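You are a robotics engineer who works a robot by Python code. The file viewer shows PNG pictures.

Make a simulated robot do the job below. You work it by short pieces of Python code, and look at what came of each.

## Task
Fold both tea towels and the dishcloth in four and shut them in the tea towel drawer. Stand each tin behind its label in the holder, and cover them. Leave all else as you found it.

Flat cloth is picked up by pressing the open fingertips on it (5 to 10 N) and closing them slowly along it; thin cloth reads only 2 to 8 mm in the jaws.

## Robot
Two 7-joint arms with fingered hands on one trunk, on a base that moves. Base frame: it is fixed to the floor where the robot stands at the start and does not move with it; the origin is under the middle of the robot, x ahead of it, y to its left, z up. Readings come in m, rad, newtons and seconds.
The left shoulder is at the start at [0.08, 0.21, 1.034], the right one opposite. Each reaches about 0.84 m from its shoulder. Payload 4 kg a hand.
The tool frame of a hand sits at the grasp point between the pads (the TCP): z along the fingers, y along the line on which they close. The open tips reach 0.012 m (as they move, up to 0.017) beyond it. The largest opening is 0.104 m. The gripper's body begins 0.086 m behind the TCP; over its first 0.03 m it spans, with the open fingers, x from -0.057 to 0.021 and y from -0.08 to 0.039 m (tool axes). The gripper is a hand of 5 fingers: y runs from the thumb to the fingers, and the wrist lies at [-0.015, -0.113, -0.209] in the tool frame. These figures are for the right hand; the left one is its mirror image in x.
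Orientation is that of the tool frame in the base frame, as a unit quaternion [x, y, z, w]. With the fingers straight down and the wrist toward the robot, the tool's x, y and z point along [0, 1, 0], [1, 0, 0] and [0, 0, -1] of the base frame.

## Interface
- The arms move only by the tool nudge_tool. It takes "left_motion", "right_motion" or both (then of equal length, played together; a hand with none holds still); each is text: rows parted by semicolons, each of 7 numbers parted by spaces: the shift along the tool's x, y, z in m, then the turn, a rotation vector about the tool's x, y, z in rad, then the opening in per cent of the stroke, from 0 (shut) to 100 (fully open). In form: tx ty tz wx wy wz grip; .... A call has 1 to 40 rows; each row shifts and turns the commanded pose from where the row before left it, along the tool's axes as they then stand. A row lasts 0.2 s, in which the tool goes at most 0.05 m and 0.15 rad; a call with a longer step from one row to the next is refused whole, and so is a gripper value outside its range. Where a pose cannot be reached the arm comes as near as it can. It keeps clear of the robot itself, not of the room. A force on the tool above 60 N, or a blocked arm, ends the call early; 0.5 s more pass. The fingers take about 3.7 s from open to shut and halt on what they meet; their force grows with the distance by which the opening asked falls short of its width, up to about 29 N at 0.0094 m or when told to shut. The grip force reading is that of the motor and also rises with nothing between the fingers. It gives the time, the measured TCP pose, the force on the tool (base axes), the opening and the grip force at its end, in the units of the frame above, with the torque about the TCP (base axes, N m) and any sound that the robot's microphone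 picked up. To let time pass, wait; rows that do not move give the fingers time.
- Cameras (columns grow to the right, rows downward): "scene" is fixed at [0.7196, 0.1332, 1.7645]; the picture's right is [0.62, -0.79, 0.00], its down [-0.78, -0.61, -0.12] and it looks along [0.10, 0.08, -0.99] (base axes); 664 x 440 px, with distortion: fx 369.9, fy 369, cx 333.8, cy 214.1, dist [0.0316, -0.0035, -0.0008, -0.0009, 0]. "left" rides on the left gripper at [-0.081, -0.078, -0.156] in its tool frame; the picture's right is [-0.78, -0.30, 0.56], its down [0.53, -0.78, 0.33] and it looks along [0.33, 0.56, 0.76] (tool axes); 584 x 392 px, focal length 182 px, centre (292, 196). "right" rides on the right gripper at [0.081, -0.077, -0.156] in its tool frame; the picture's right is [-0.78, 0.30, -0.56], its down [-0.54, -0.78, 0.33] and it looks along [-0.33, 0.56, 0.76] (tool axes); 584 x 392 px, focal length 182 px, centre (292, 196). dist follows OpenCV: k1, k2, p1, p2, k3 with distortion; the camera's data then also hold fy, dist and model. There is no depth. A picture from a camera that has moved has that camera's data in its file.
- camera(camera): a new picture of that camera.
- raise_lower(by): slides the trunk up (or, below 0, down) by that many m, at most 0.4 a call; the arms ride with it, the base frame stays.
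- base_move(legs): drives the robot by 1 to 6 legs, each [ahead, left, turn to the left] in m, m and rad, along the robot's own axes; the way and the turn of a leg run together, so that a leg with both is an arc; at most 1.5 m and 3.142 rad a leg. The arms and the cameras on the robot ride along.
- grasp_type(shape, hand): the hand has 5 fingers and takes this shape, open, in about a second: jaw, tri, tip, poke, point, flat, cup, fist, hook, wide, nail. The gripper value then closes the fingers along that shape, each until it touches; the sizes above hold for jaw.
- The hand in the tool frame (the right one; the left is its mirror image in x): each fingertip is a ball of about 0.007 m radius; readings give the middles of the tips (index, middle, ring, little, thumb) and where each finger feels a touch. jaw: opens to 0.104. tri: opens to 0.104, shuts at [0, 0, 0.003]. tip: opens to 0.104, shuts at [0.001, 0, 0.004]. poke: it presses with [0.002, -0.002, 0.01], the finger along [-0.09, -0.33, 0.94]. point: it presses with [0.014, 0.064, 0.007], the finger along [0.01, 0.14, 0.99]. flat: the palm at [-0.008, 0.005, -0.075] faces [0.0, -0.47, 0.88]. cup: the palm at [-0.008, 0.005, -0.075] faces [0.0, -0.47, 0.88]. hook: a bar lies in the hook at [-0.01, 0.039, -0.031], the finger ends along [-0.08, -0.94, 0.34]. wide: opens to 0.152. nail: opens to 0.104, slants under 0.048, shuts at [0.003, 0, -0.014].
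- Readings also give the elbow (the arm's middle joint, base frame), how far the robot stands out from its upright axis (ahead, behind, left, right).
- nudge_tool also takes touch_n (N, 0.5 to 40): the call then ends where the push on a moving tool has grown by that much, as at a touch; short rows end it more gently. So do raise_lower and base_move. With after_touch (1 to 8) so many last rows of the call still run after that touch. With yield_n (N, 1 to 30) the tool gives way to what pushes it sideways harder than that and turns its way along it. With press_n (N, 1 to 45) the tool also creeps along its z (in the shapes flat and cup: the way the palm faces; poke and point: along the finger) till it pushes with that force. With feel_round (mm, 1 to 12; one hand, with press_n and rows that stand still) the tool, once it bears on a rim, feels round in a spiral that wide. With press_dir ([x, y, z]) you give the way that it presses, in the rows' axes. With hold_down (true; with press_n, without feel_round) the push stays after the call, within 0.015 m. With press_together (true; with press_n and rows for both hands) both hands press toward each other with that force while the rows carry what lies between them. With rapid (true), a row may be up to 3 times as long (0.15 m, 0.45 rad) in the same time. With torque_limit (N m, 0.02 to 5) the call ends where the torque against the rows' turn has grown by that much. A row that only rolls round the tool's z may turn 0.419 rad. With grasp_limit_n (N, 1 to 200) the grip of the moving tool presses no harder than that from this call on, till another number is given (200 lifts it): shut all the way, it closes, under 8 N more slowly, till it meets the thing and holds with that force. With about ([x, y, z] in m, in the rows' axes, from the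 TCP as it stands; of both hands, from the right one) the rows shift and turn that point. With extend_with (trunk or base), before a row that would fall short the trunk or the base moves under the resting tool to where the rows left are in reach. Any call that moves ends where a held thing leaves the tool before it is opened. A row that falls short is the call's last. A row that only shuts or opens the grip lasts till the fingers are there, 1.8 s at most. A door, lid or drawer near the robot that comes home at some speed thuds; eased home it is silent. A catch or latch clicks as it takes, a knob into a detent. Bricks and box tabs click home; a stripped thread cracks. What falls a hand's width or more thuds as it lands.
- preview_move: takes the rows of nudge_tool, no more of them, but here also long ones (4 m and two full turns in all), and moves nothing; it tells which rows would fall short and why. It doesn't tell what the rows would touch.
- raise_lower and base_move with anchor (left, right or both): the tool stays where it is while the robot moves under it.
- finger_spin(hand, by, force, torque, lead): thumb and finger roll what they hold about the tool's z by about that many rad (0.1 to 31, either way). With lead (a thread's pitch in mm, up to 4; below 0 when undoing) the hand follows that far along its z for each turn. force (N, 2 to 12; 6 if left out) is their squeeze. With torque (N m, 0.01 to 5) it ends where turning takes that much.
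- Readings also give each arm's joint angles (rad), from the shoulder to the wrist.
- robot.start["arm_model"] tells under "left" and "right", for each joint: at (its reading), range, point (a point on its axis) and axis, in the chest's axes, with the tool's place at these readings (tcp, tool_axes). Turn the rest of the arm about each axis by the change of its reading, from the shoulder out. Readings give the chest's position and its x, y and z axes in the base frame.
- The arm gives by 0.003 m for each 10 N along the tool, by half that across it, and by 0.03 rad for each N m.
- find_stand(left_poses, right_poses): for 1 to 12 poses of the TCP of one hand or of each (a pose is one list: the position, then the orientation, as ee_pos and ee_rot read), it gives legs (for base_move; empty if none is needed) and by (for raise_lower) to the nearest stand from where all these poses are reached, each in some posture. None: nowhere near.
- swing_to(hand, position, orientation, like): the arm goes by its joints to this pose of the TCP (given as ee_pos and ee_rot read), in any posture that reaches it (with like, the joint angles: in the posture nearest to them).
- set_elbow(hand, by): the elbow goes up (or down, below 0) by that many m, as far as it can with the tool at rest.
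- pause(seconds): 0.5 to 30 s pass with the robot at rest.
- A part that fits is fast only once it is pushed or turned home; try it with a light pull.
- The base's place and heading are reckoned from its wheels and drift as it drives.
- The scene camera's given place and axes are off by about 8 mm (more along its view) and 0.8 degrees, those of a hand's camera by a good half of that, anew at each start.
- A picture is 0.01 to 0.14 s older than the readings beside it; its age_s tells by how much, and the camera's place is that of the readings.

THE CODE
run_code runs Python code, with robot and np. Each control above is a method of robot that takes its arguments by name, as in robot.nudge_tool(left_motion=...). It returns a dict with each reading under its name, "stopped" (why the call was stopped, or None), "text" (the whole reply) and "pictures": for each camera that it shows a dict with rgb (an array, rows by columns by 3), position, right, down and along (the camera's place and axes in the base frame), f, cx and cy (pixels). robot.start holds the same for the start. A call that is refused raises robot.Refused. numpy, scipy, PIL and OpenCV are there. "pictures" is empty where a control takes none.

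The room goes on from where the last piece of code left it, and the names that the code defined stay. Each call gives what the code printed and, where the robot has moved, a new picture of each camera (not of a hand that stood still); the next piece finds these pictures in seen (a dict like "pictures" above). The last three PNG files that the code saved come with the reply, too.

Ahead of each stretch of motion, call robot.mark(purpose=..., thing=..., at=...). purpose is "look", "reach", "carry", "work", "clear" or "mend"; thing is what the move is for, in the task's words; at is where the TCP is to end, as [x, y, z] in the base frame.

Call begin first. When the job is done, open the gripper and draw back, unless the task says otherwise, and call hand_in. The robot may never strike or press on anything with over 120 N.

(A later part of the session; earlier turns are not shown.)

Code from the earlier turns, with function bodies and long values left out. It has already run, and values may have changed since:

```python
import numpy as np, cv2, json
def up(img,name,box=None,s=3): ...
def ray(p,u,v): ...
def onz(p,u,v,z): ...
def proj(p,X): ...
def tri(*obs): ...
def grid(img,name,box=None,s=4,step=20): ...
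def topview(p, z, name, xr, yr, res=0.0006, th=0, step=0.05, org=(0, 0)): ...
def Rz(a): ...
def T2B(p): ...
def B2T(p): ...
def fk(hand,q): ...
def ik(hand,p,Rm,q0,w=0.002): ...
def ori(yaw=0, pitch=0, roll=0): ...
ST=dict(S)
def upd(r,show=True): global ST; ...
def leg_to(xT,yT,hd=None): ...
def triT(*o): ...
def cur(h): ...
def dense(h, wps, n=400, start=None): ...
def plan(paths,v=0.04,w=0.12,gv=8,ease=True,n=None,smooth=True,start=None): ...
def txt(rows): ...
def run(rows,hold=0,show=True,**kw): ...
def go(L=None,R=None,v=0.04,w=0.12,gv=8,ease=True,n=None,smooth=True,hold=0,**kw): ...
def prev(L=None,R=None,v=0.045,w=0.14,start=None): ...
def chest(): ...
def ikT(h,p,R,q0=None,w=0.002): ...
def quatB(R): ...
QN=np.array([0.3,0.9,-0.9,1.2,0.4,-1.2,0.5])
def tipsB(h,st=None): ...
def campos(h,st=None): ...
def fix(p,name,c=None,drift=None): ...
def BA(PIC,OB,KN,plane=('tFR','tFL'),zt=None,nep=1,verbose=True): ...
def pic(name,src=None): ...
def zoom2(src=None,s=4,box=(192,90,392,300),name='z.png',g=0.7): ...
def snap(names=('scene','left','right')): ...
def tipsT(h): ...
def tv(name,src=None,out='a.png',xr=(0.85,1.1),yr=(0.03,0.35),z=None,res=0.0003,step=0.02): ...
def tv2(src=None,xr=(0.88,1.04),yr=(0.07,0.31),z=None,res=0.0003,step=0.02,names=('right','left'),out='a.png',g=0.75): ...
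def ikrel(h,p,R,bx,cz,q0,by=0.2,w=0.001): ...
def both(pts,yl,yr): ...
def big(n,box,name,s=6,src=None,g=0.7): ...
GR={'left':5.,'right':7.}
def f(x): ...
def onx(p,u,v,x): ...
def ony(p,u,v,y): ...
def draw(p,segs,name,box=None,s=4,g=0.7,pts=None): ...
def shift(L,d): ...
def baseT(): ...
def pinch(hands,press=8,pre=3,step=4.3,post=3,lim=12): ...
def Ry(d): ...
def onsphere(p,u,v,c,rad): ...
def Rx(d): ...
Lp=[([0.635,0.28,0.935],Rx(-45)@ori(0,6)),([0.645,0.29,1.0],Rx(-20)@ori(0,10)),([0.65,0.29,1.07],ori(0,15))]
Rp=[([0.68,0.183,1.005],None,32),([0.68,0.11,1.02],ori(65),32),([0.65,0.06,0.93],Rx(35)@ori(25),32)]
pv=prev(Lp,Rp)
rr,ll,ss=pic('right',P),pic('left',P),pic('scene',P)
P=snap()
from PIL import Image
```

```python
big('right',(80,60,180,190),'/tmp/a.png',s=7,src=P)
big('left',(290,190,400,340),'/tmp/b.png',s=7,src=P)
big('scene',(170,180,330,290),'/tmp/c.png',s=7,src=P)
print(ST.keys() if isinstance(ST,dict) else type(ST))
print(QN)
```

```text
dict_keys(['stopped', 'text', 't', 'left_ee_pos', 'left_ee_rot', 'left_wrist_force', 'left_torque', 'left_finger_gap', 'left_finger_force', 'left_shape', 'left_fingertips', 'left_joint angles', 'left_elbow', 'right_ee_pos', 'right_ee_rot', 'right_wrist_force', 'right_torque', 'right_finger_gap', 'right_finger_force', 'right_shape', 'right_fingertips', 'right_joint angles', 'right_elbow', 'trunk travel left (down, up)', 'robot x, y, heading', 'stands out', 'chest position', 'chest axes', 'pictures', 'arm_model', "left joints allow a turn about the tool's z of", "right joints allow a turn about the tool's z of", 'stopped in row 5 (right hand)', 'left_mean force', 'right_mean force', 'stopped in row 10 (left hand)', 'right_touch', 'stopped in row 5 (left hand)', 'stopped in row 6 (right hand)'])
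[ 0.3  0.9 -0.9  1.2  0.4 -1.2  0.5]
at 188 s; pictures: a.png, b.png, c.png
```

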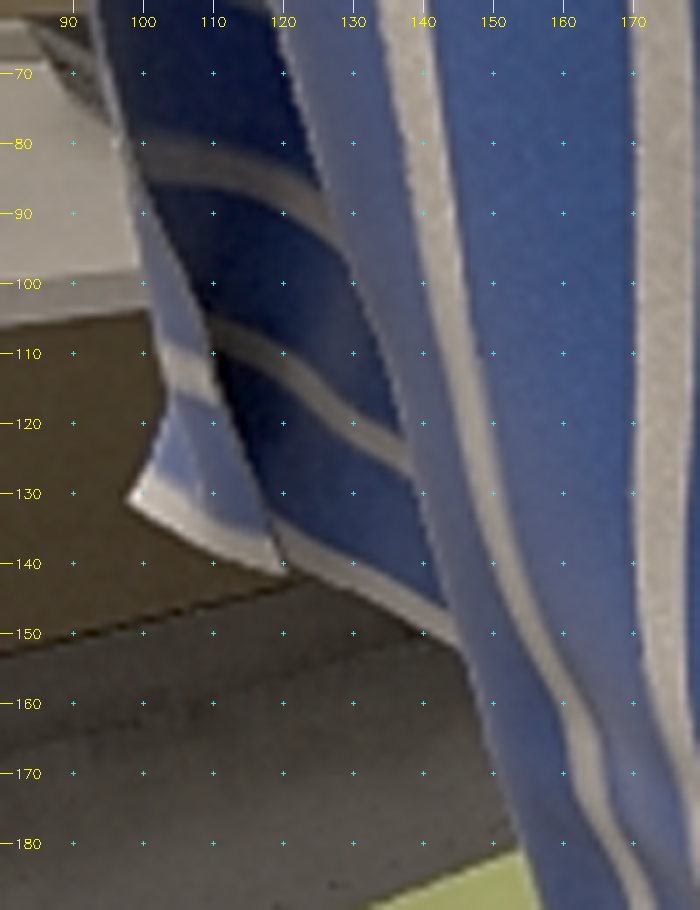

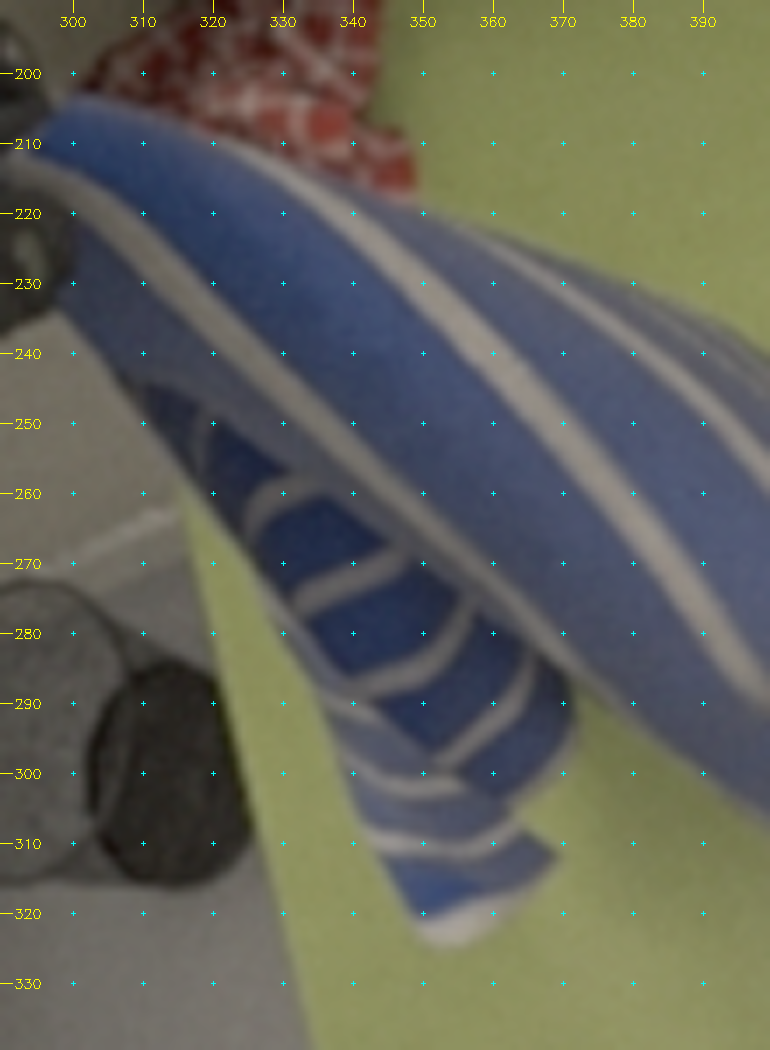

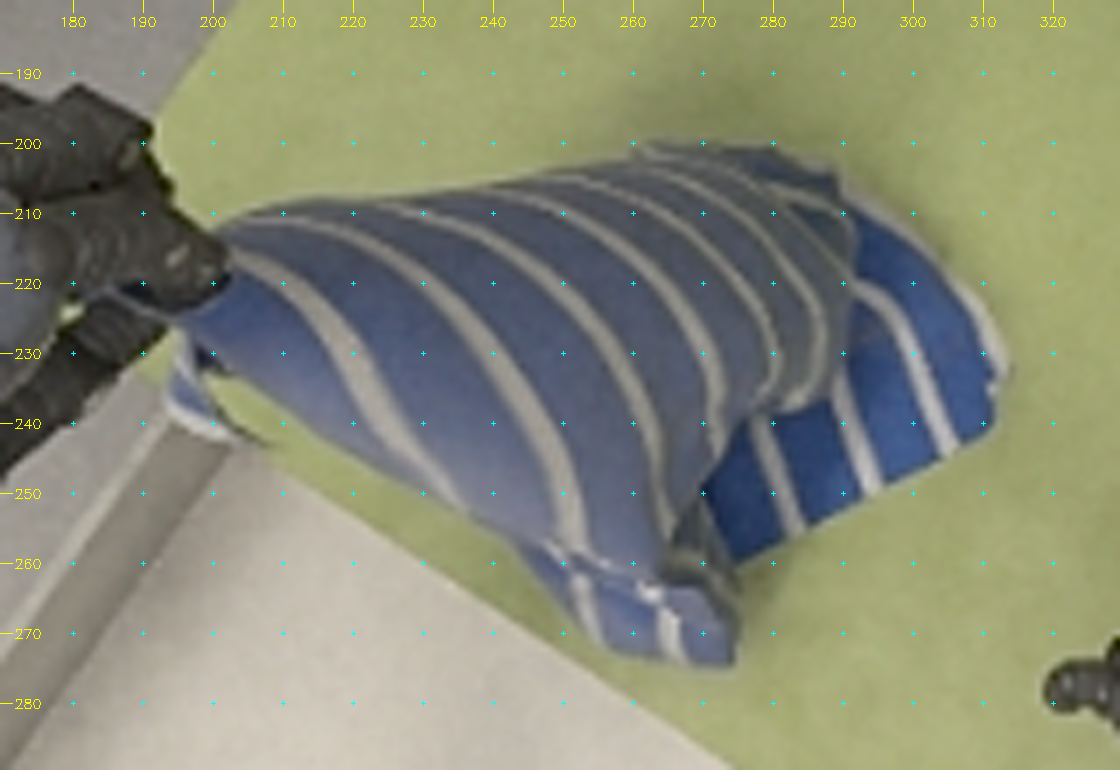

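```python
ps,pl,pr=pic('scene',P),pic('left',P),pic('right',P)
print('corner',triT((pr,120,142),(pl,369,312)))
print('corner3',triT((pr,120,142),(pl,369,312),(ps,209,243.5)))
print('crease',triT((pr,98,131),(pl,350,324),(ps,193.5,238)))
print('hem1',triT((pr,110.5,114),(pl,363.5,308)))
def curve_match(pa,pts,pb,poly):
    out=[]
    poly=np.array(poly,float)
    dense=np.concatenate([np.linspace(poly[i],poly[i+1],30) for i in range(len(poly)-1)])
    for u,v in pts:
        best=None
        for y in np.arange(0.15,0.42,0.001):
            X=ony(pa,u,v,y)
            q=np.array(proj(pb,X)).ravel()[:2]
            d=np.min(np.linalg.norm(dense-q,axis=1))
            if best is None or d<best[0]: best=(d,B2T(X))
        out.append(best); print((u,v),np.round(best[0],2),np.round(best[1],3))
    return out
_=curve_match(pr,[(118,60),(130,100),(144,150),(154,180)],ps,[(197,227),(220,243),(243,257),(254,271)])
Rg=Rz(-30)@Rx(85)@ori(0) if Rz(90)[0,0]<0.01 and abs(Rz(90)[1,0]-1)<0.01 else Rz(np.radians(-30))@Rx(85)@ori(0)
print(np.round(Rg,2))
r=prev(R=[((0.56,0.16,0.95),Rg,40),((0.572,0.29,0.952),Rg,40),((0.601,0.348,0.952),Rg,40)])
print(r['text'])
print(ST['right_joint angles'],ST['left_joint angles'])
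```

```text
corner (array([0.6037, 0.3254, 0.9386]), [0.0006, 0.0006])
corner3 (array([0.6041, 0.3278, 0.9375]), [0.0005, 0.0021, 0.0021])
crease (array([0.5954, 0.3652, 0.9427]), [0.0015, 0.0007, 0.0015])
hem1 (array([0.6061, 0.3204, 0.9762]), [0.0014, 0.0014])
(118, 60) 6.82 [0.635 0.189 1.042]
(130, 100) 7.99 [0.633 0.193 1.009]
(144, 150) 9.33 [0.628 0.2   0.953]
(154, 180) 11.06 [0.625 0.206 0.907]
[[ 0.04  0.87  0.5 ]
 [ 0.08 -0.5   0.86]
 [ 1.    0.   -0.09]]
every row is in reach
right fingertips at the last pose, as now bent (base frame): [[0.591, 0.394, 0.958], [0.591, 0.393, 0.941], [0.588, 0.388, 0.925], [0.585, 0.375, 0.911], [0.547, 0.413, 0.952]]
every row is in reach
right fingertips at the last pose, as now bent (base frame): [[0.591, 0.394, 0.958], [0.591, 0.393, 0.941], [0.588, 0.388, 0.925], [0.585, 0.375, 0.911], [0.547, 0.413, 0.952]]
[0.939, 0.01, -0.586, 1.534, 1.028, -1.265, -0.771] [0.44, 0.937, -1.079, 2.239, 0.25, -1.958, 0.937]
at 188 s; pictures: scene
```

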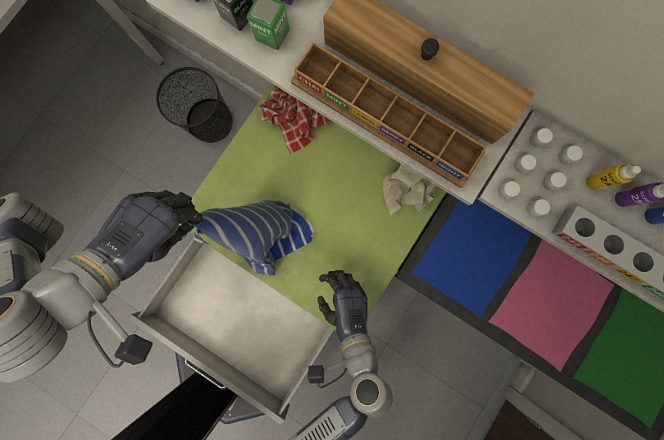

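```python
_=curve_match(pr,[(118,60),(130,100),(144,150),(154,180)],pl,[(299,234),(310,245),(330,255),(345,266),(372,286),(400,308)])
_=curve_match(ps,[(197,227),(220,243),(243,257)],pl,[(299,234),(310,245),(330,255),(345,266),(372,286),(400,308)])
Rg=Rz(-30)@Rx(85)@ori(0) if Rz(90)[0,0]<0.01 and abs(Rz(90)[1,0]-1)<0.01 else Rz(np.radians(-30))@Rx(85)@ori(0)
Rm=(Rz(-10) if Rz(90)[0,0]<0.01 and abs(Rz(90)[1,0]-1)<0.01 else Rz(np.radians(-10)))@Rx(62)@ori(0)
robot.mark(purpose='reach',thing='blue tea towel, free corner',at=list(map(float,T2B(np.array([0.601,0.342,0.957])))))
r=go(R=[((0.55,0.12,0.945),Rm,38),((0.54,0.22,0.955),Rg,40),((0.568,0.285,0.957),Rg,40)])
P=snap()
for k in ['scene','left','right']:
    im=Image.fromarray(P[k]['rgb']); im=im.resize((im.width*2,im.height*2),Image.BICUBIC); im.save(f'/tmp/{k}.png')
```

```text
(118, 60) 0.2 [0.692 0.33  1.021]
(130, 100) 0.22 [0.684 0.328 0.97 ]
(144, 150) 0.13 [0.67  0.322 0.891]
(154, 180) 0.21 [0.663 0.321 0.828]
(197, 227) 0.24 [0.653 0.308 0.964]
(220, 243) 0.11 [0.626 0.3   0.785]
(243, 257) 30.9 [0.614 0.243 0.72 ]
t 190.9 stopped None
  left T [0.6501 0.2915 1.1992] F [-0.8  1.6  0.5] gap 0.0058 gf 11.5 elb [0.49 0.53 1.17] q [ 0.44  0.94 -1.07  2.24  0.26 -1.96  0.94]
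  right T [0.5676 0.2863 0.9573] F [-2.2  0.5 -0.1] gap 0.0413 gf 0.0 elb [0.22 0.25 1.21] q [ 1.36 -1.02 -0.41  1.39  1.43 -1.18 -1.19]
  >> ["right joints allow a turn about the tool's z of: [0.524, -2.269]"]
at 191 s; pictures: scene, right, scene.png, left.png, right.png
```

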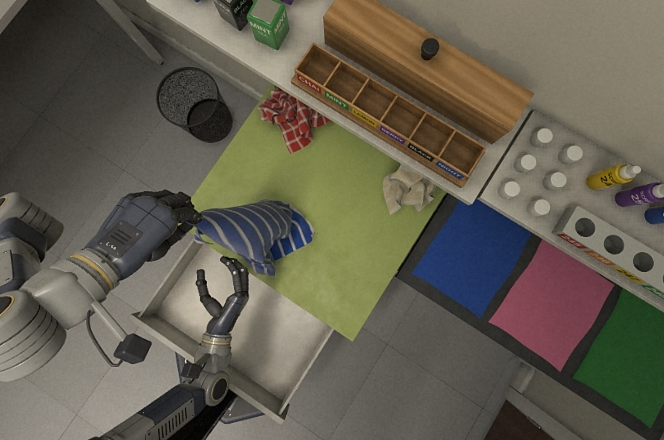

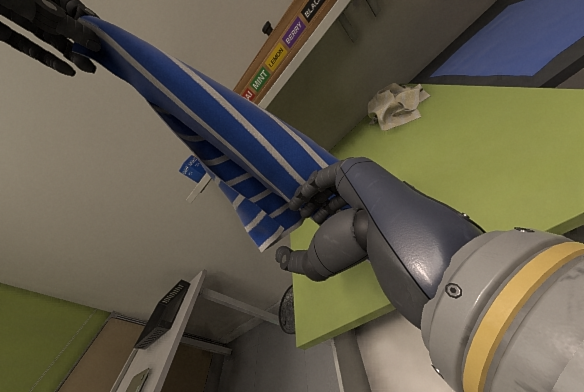

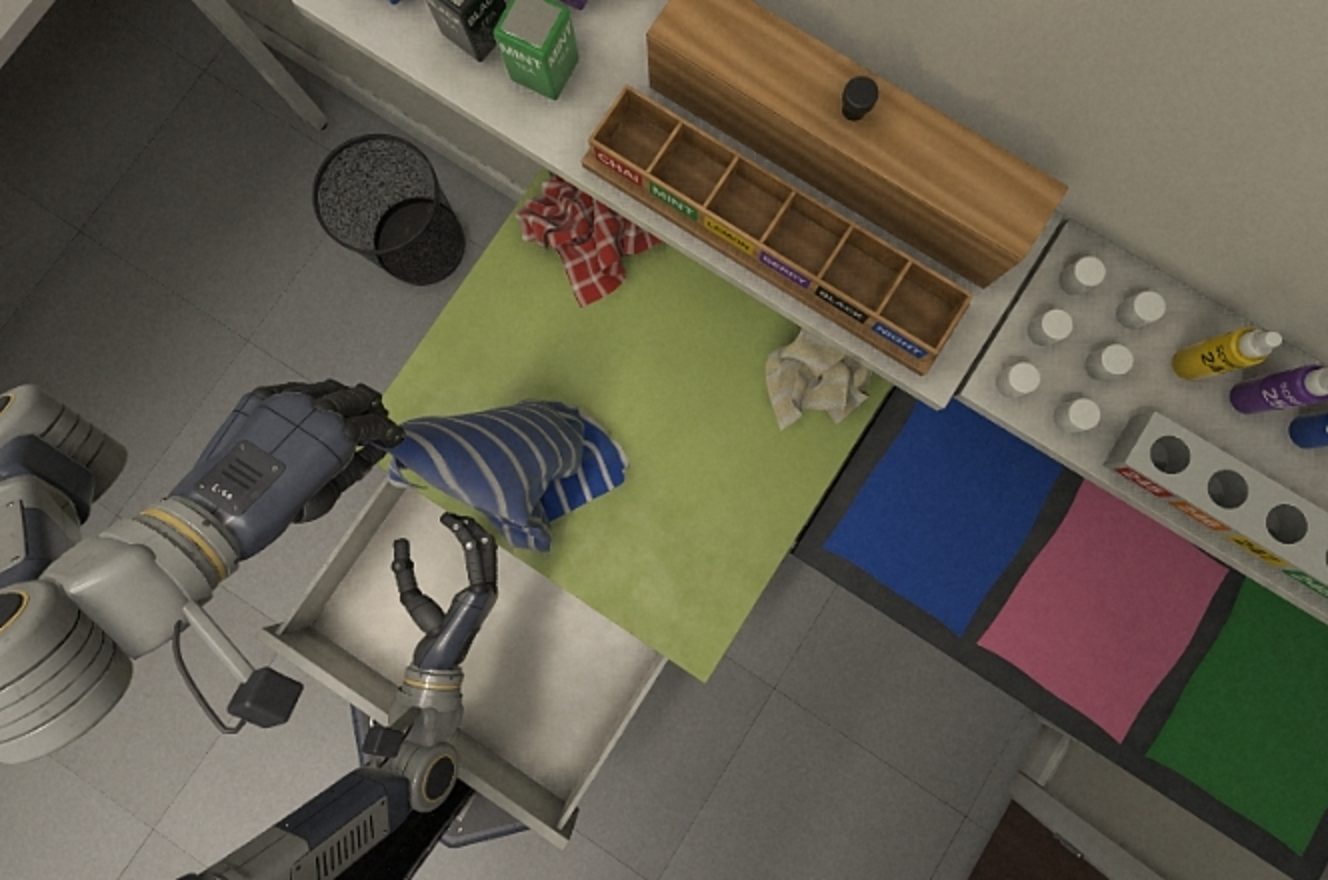

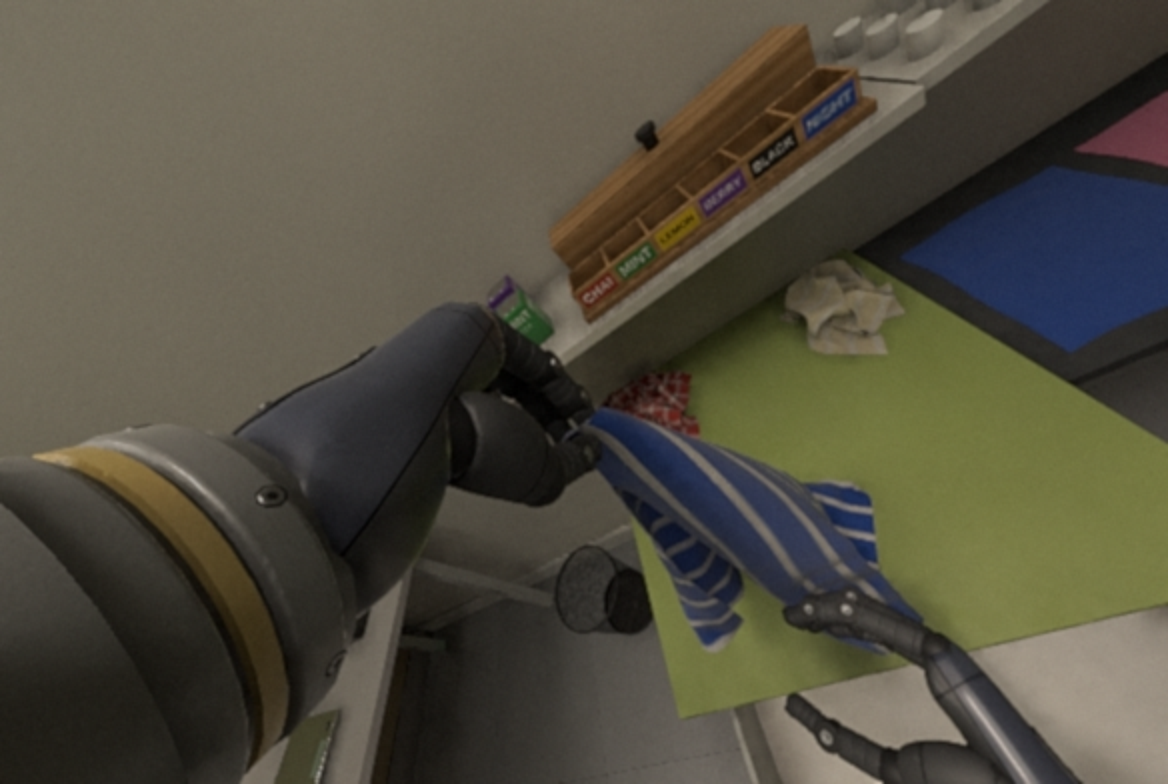

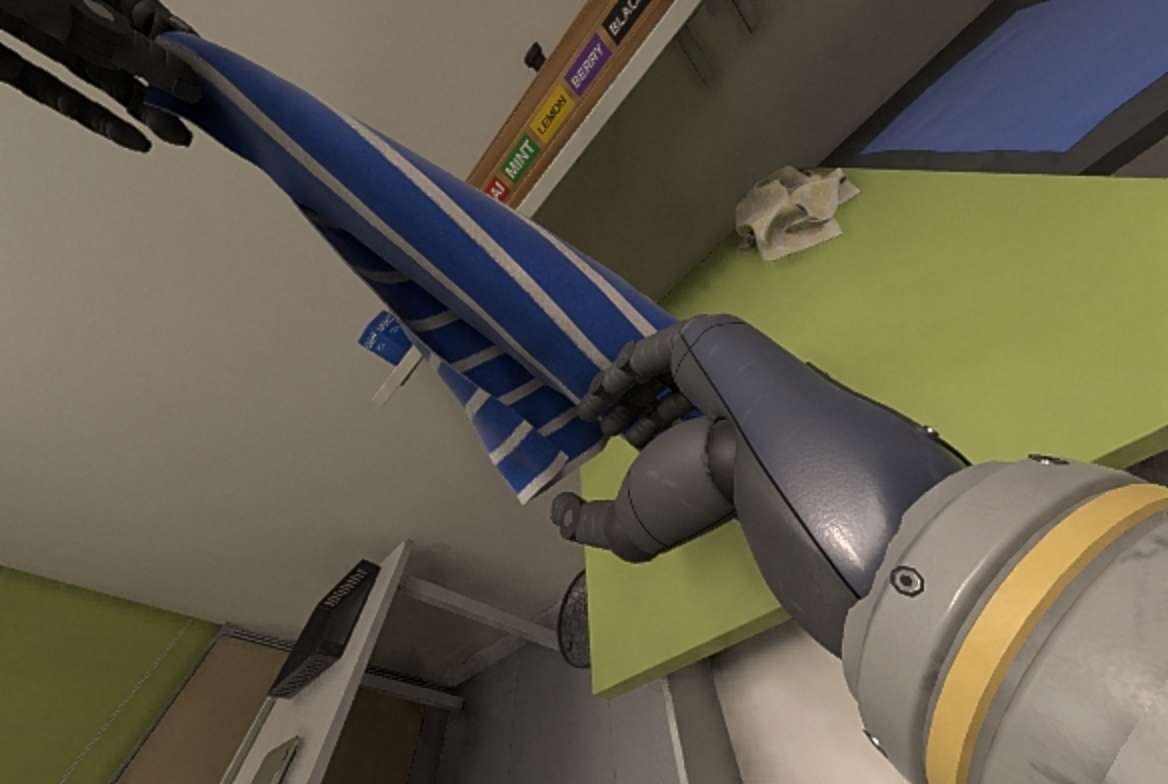

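```python
big('right',(210,160,320,270),'/tmp/a.png',s=8,src=P)
pr2=pic('right',P); pl2=pic('left',P)
print('corner',triT((pr,120,142),(pl2,369,312),(pr2,284,228.5)))
print('crease',triT((pr,98,131),(pl2,350,324),(pr2,261.5,251.5)))
print('hem1',triT((pr,110.5,114),(pl2,363.5,308),(pr2,265.5,213)))
print(tipsT('right'))
```

```text
corner (array([0.6042, 0.3218, 0.9398]), [0.0017, 0.004, 0.0049])
crease (array([0.5955, 0.3647, 0.9419]), [0.002, 0.0023, 0.0036])
hem1 (array([0.6067, 0.3184, 0.9749]), [0.0021, 0.0039, 0.0049])
[[0.5944 0.2758 0.9633]
 [0.5938 0.2748 0.9465]
 [0.5907 0.2708 0.9294]
 [0.5862 0.2574 0.9155]
 [0.5445 0.3027 0.9571]]
at 191 s; pictures: a.png
```

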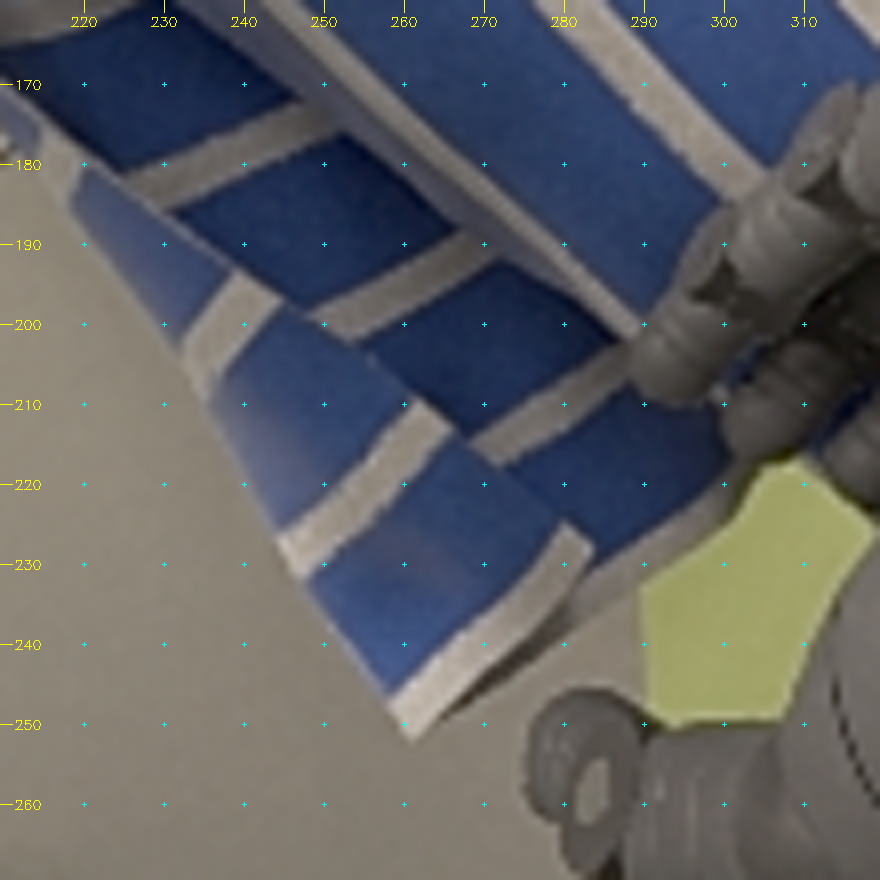

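```python
def RZ(d):
    a=np.radians(d); return np.array([[np.cos(a),-np.sin(a),0],[np.sin(a),np.cos(a),0],[0,0,1]])
Rg2=RZ(-10)@Rx(87)@ori(0)
r=go(R=[((0.598,0.305,0.959),Rg2,38),((0.601,0.338,0.960),Rg2,32)],v=0.025)
r=go(R=[((0.601,0.338,0.960),Rg2,0)],gv=5,ease=False,hold=2,grasp_limit_n=12)
P=snap()
big('right',(210,130,340,270),'/tmp/a.png',s=7,src=P)
big('left',(300,240,420,360),'/tmp/b.png',s=7,src=P)
big('scene',(170,190,290,300),'/tmp/c.png',s=7,src=P)
```

```text
t 192.7 stopped None
  left T [0.6502 0.2913 1.1992] F [0.2 1.1 0.1] gap 0.0058 gf 11.9 elb [0.49 0.53 1.17] q [ 0.44  0.94 -1.07  2.24  0.25 -1.96  0.94]
  right T [0.6019 0.3377 0.9602] F [-0.9  2.  -0.1] gap 0.034 gf 0.2 elb [0.24 0.22 1.16] q [ 1.45 -0.83 -0.74  1.27  1.16 -1.16 -0.9 ]
  >> ["right joints allow a turn about the tool's z of: [2.094, -0.873]"]
t 196.8 stopped None
  left T [0.6501 0.2915 1.1993] F [0.3 1.  0.1] gap 0.0058 gf 12.0 elb [0.49 0.53 1.17] q [ 0.44  0.94 -1.07  2.24  0.25 -1.96  0.94]
  right T [0.6012 0.3377 0.9606] F [-1.3  2.2  0.1] gap 0.0061 gf 12.0 elb [0.24 0.22 1.16] q [ 1.45 -0.84 -0.74  1.27  1.17 -1.16 -0.9 ]
  >> ["right joints allow a turn about the tool's z of: [2.094, -0.873]"]
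at 198 s; pictures: scene, right, a.png, b.png, c.png
```

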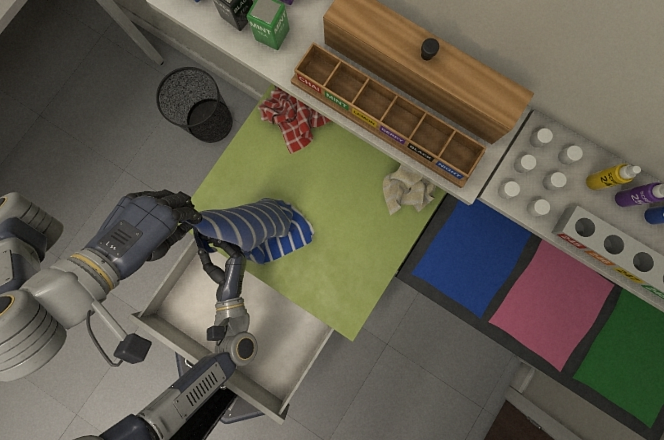

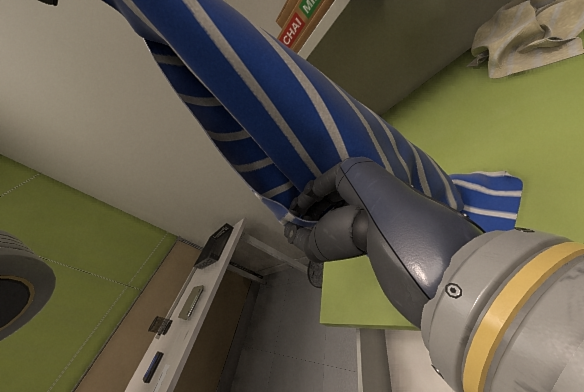

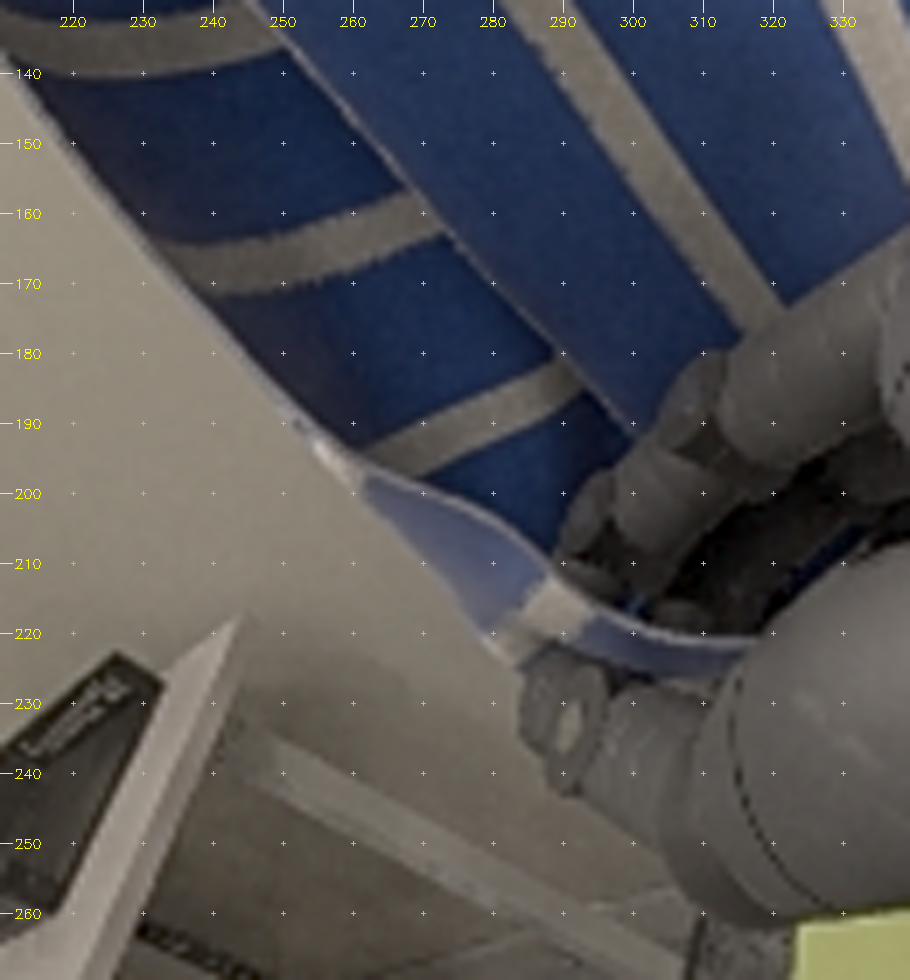

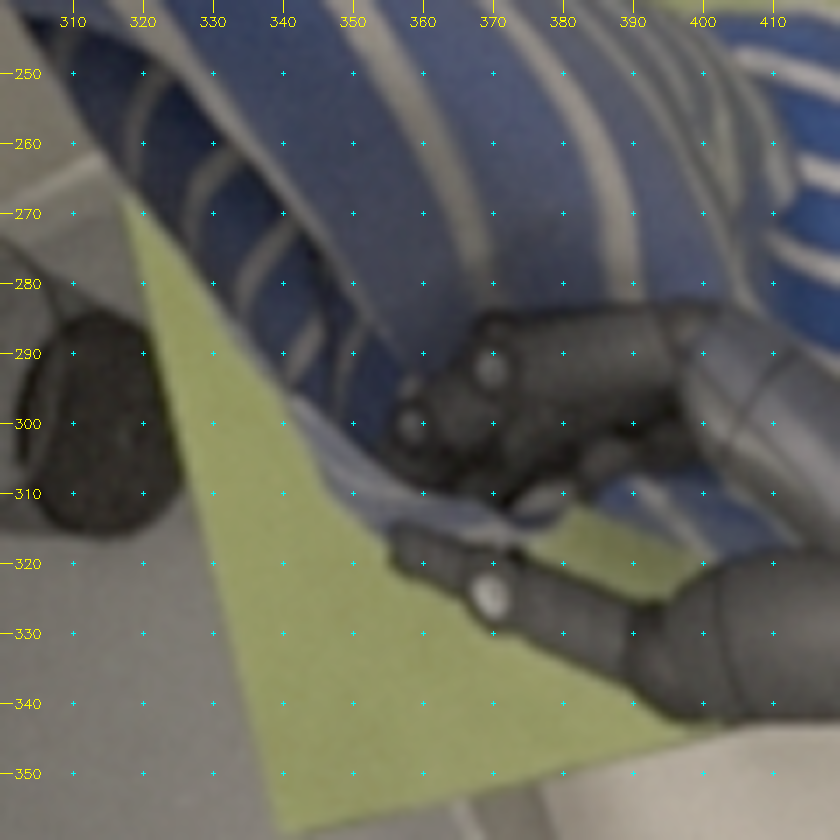

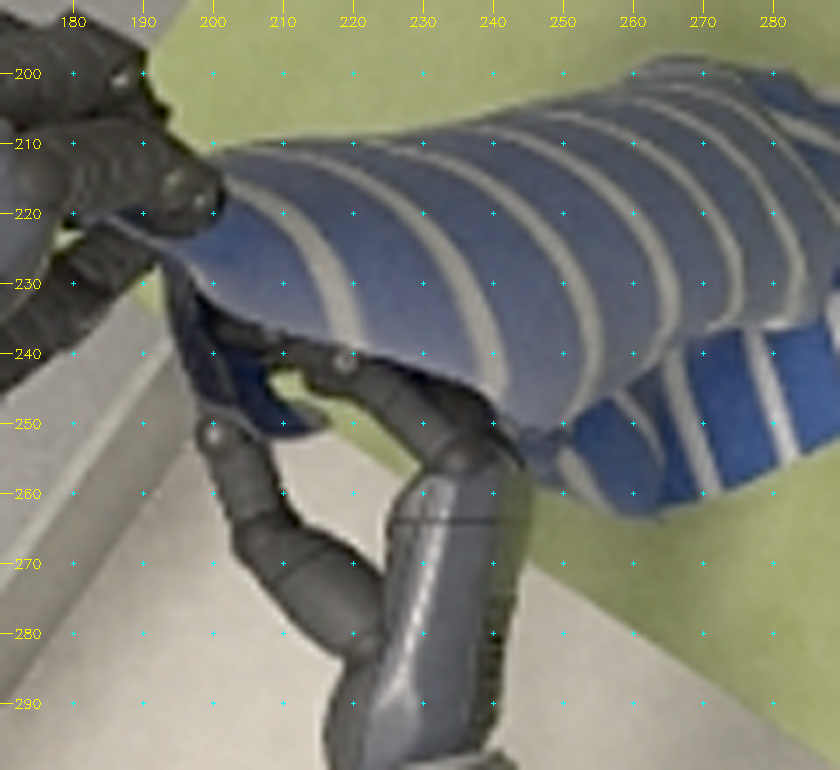

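```python
print(tipsT('right'), ST.get('right_touch'))
Lp=[((0.635,0.31,1.215),ori(0,15),0),((0.61,0.335,1.235),ori(0,17),0),((0.59,0.352,1.245),ori(0,20),0),((0.585,0.357,1.245),ori(0,20),0)]
Rp=[((0.565,0.27,0.985),RZ(-5)@Rx(72)@ori(0),0),((0.56,0.17,1.06),Rx(48)@ori(0,8),0),((0.575,0.105,1.16),Rx(20)@ori(0,16),0),((0.585,0.085,1.245),ori(0,20),0)]
for a,b in zip(Lp,Rp): print(np.linalg.norm(np.array(a[0])-np.array(b[0])))
r=prev(L=Lp,R=Rp); 
```

```text
[[0.611  0.3395 0.9662]
 [0.6109 0.3388 0.9497]
 [0.6055 0.3354 0.9326]
 [0.6072 0.3226 0.9181]
 [0.5978 0.3393 0.9618]] [None, [-0.0117, 0.037, 0.0], None, None, None]
0.2437211521390789
0.24566236993076496
0.2616467083683646
0.27199999999999996
left hand would fall short: row 10 (row 10: the arm would meet the robot's body; short by 0.004 m and 0.0 rad; the last pose is in reach with the trunk moved by -0.05 m; with extend_with the robot looks for a place from which the rows are in reach)
right hand would fall short: row 9, 10, 11, 12 (row 9: the arm would meet the robot's body; short by 0.023 m and 0.105 rad; another posture of the arm reaches the last pose; with extend_with the robot looks for a place from which the rows are in reach)
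left fingertips at the last pose, as now bent (base frame): [[0.561, 0.4, 1.245], [0.557, 0.417, 1.245], [0.554, 0.434, 1.247], [0.55, 0.448, 1.258], [0.549, 0.405, 1.243]]
right fingertips at the last pose, as now bent (base frame): [[0.584, 0.143, 1.246], [0.583, 0.126, 1.245], [0.581, 0.109, 1.247], [0.581, 0.094, 1.259], [0.571, 0.137, 1.243]]
at 198 s; pictures: scene
```

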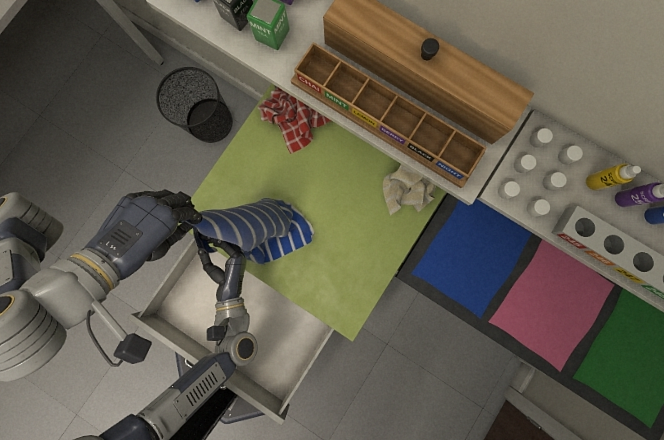

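```python
Lp=[((0.648,0.31,1.215),ori(0,15),0),((0.648,0.335,1.235),ori(0,17),0),((0.648,0.35,1.245),ori(0,20),0),((0.648,0.355,1.248),ori(0,20),0)]
Rp=[((0.585,0.27,0.985),RZ(-5)@Rx(72)@ori(0),0),((0.595,0.165,1.06),Rx(48)@ori(0,8),0),((0.63,0.095,1.16),Rx(20)@ori(0,16),0),((0.648,0.077,1.248),ori(0,20),0)]
for a,b in zip(Lp,Rp): print(np.linalg.norm(np.array(a[0])-np.array(b[0])))
r=prev(L=Lp,R=Rp)
def show3(s=2):
    global P
    P=snap()
    for k in ['scene','left','right']:
        im=Image.fromarray(P[k]['rgb']); im=im.resize((im.width*s,im.height*s),Image.BICUBIC); im.save(f'/tmp/{k}.png')
if 'fall short' not in r['text']:
    robot.mark(purpose='work',thing='blue tea towel: spread it between the hands',at=list(map(float,T2B(np.array([0.648,0.077,1.248])))))
    r=go(L=Lp,R=Rp,v=0.03,w=0.11)
    show3()
```

```text
0.24180363934399343
0.24966777925875822
0.26939561986045735
0.27799999999999997
every row is in reach
left fingertips at the last pose, as now bent (base frame): [[0.624, 0.404, 1.248], [0.62, 0.421, 1.248], [0.617, 0.437, 1.25], [0.613, 0.452, 1.261], [0.612, 0.409, 1.246]]
right fingertips at the last pose, as now bent (base frame): [[0.647, 0.141, 1.249], [0.647, 0.124, 1.248], [0.645, 0.107, 1.25], [0.645, 0.092, 1.262], [0.635, 0.135, 1.246]]
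t 201.5 stopped None
  left T [0.648  0.3546 1.248 ] F [-0.5 -1.5 -0.9] gap 0.0058 gf 11.1 elb [0.48 0.56 1.18] q [ 0.61  0.99 -0.89  2.35  0.4  -1.96  0.78]
  right T [0.6473 0.0778 1.2488] F [-0.4  3.  -1.9] gap 0.0061 gf 11.8 elb [0.34 0.24 1.2 ] q [ 1.86 -1.08 -2.16  2.33 -0.84 -1.55 -0.61]
  >> ["left joints allow a turn about the tool's z of: [3.316, -0.175]", "right joints allow a turn about the tool's z of: [1.396, 0.0]"]
at 203 s; pictures: scene, right, left, scene.png, left.png, right.png
```

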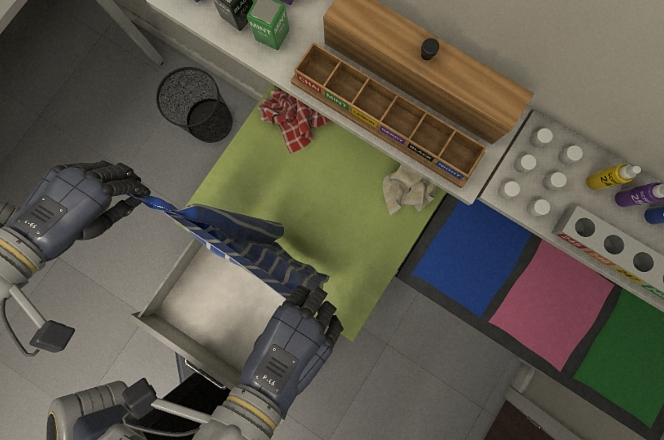

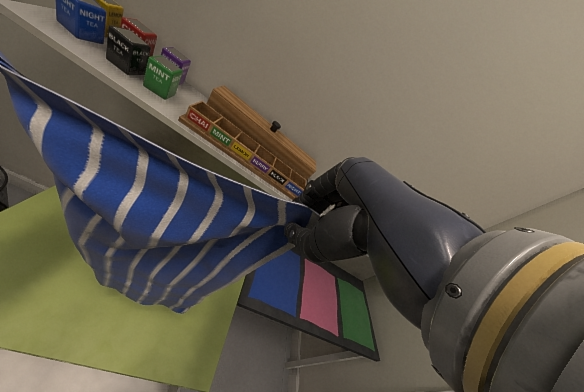

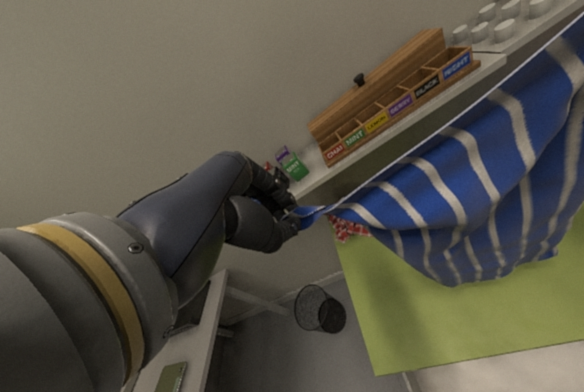

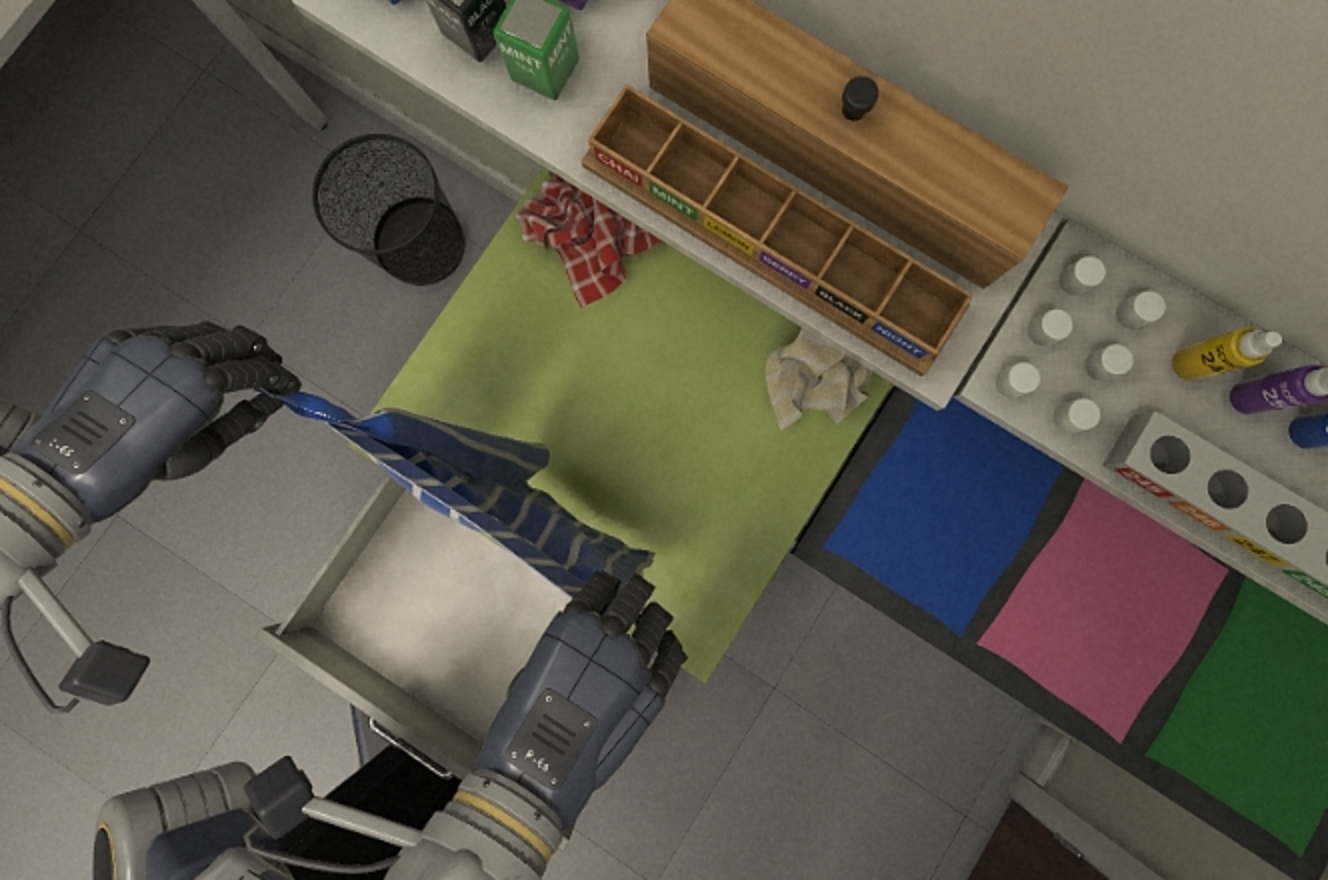

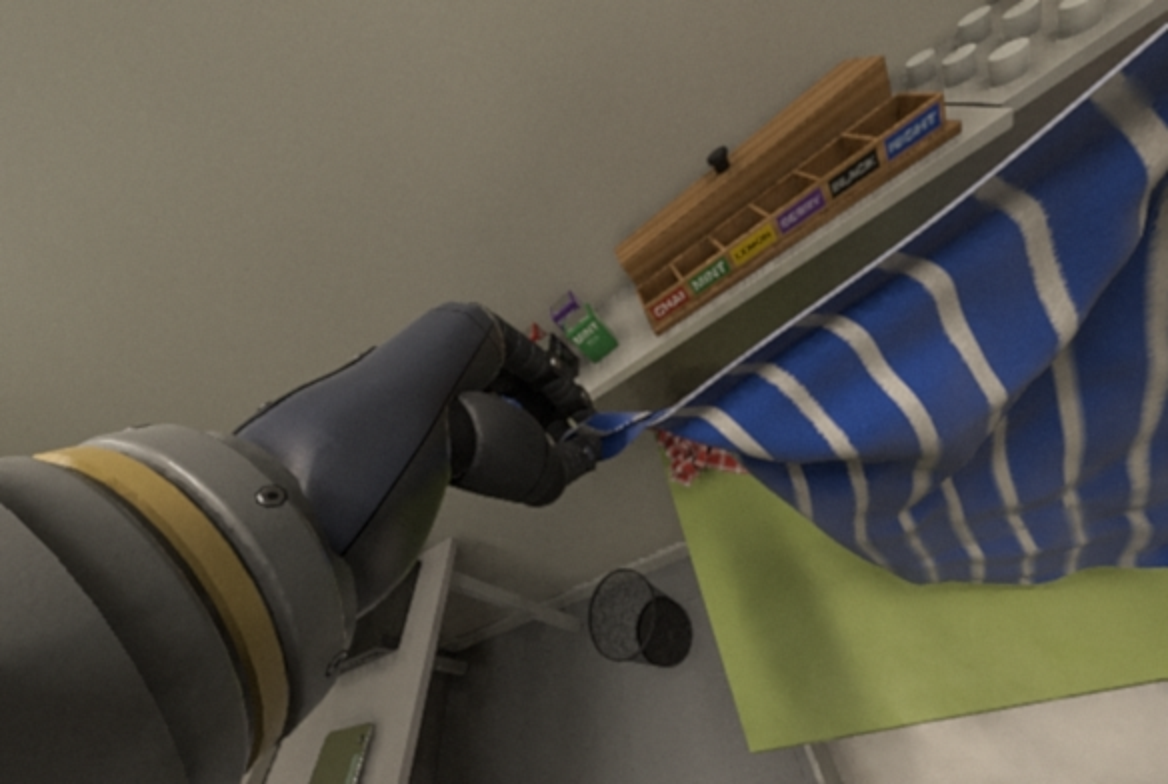

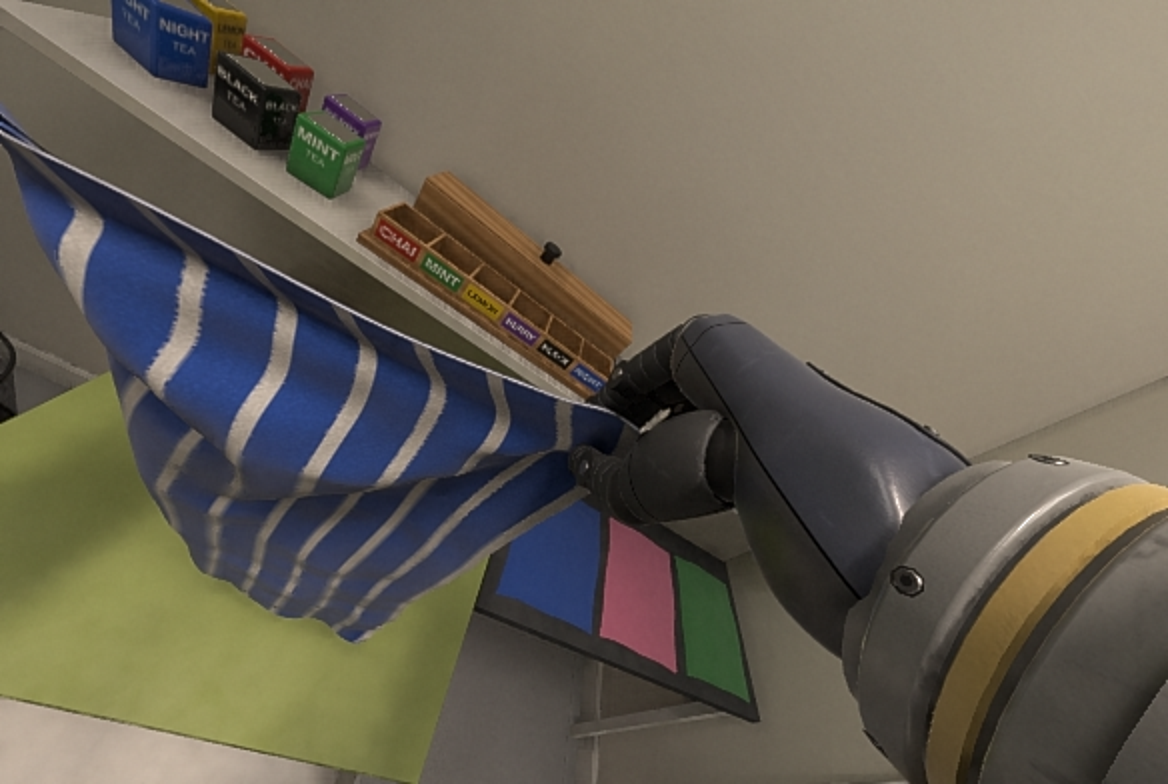

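```python
big('left',(270,180,380,260),'/tmp/a.png',s=10,src=P)
big('scene',(120,170,300,280),'/tmp/b.png',s=7,src=P)
big('right',(0,40,100,200),'/tmp/c.png',s=6,src=P)
```

```text
at 203 s; pictures: a.png, b.png, c.png
```

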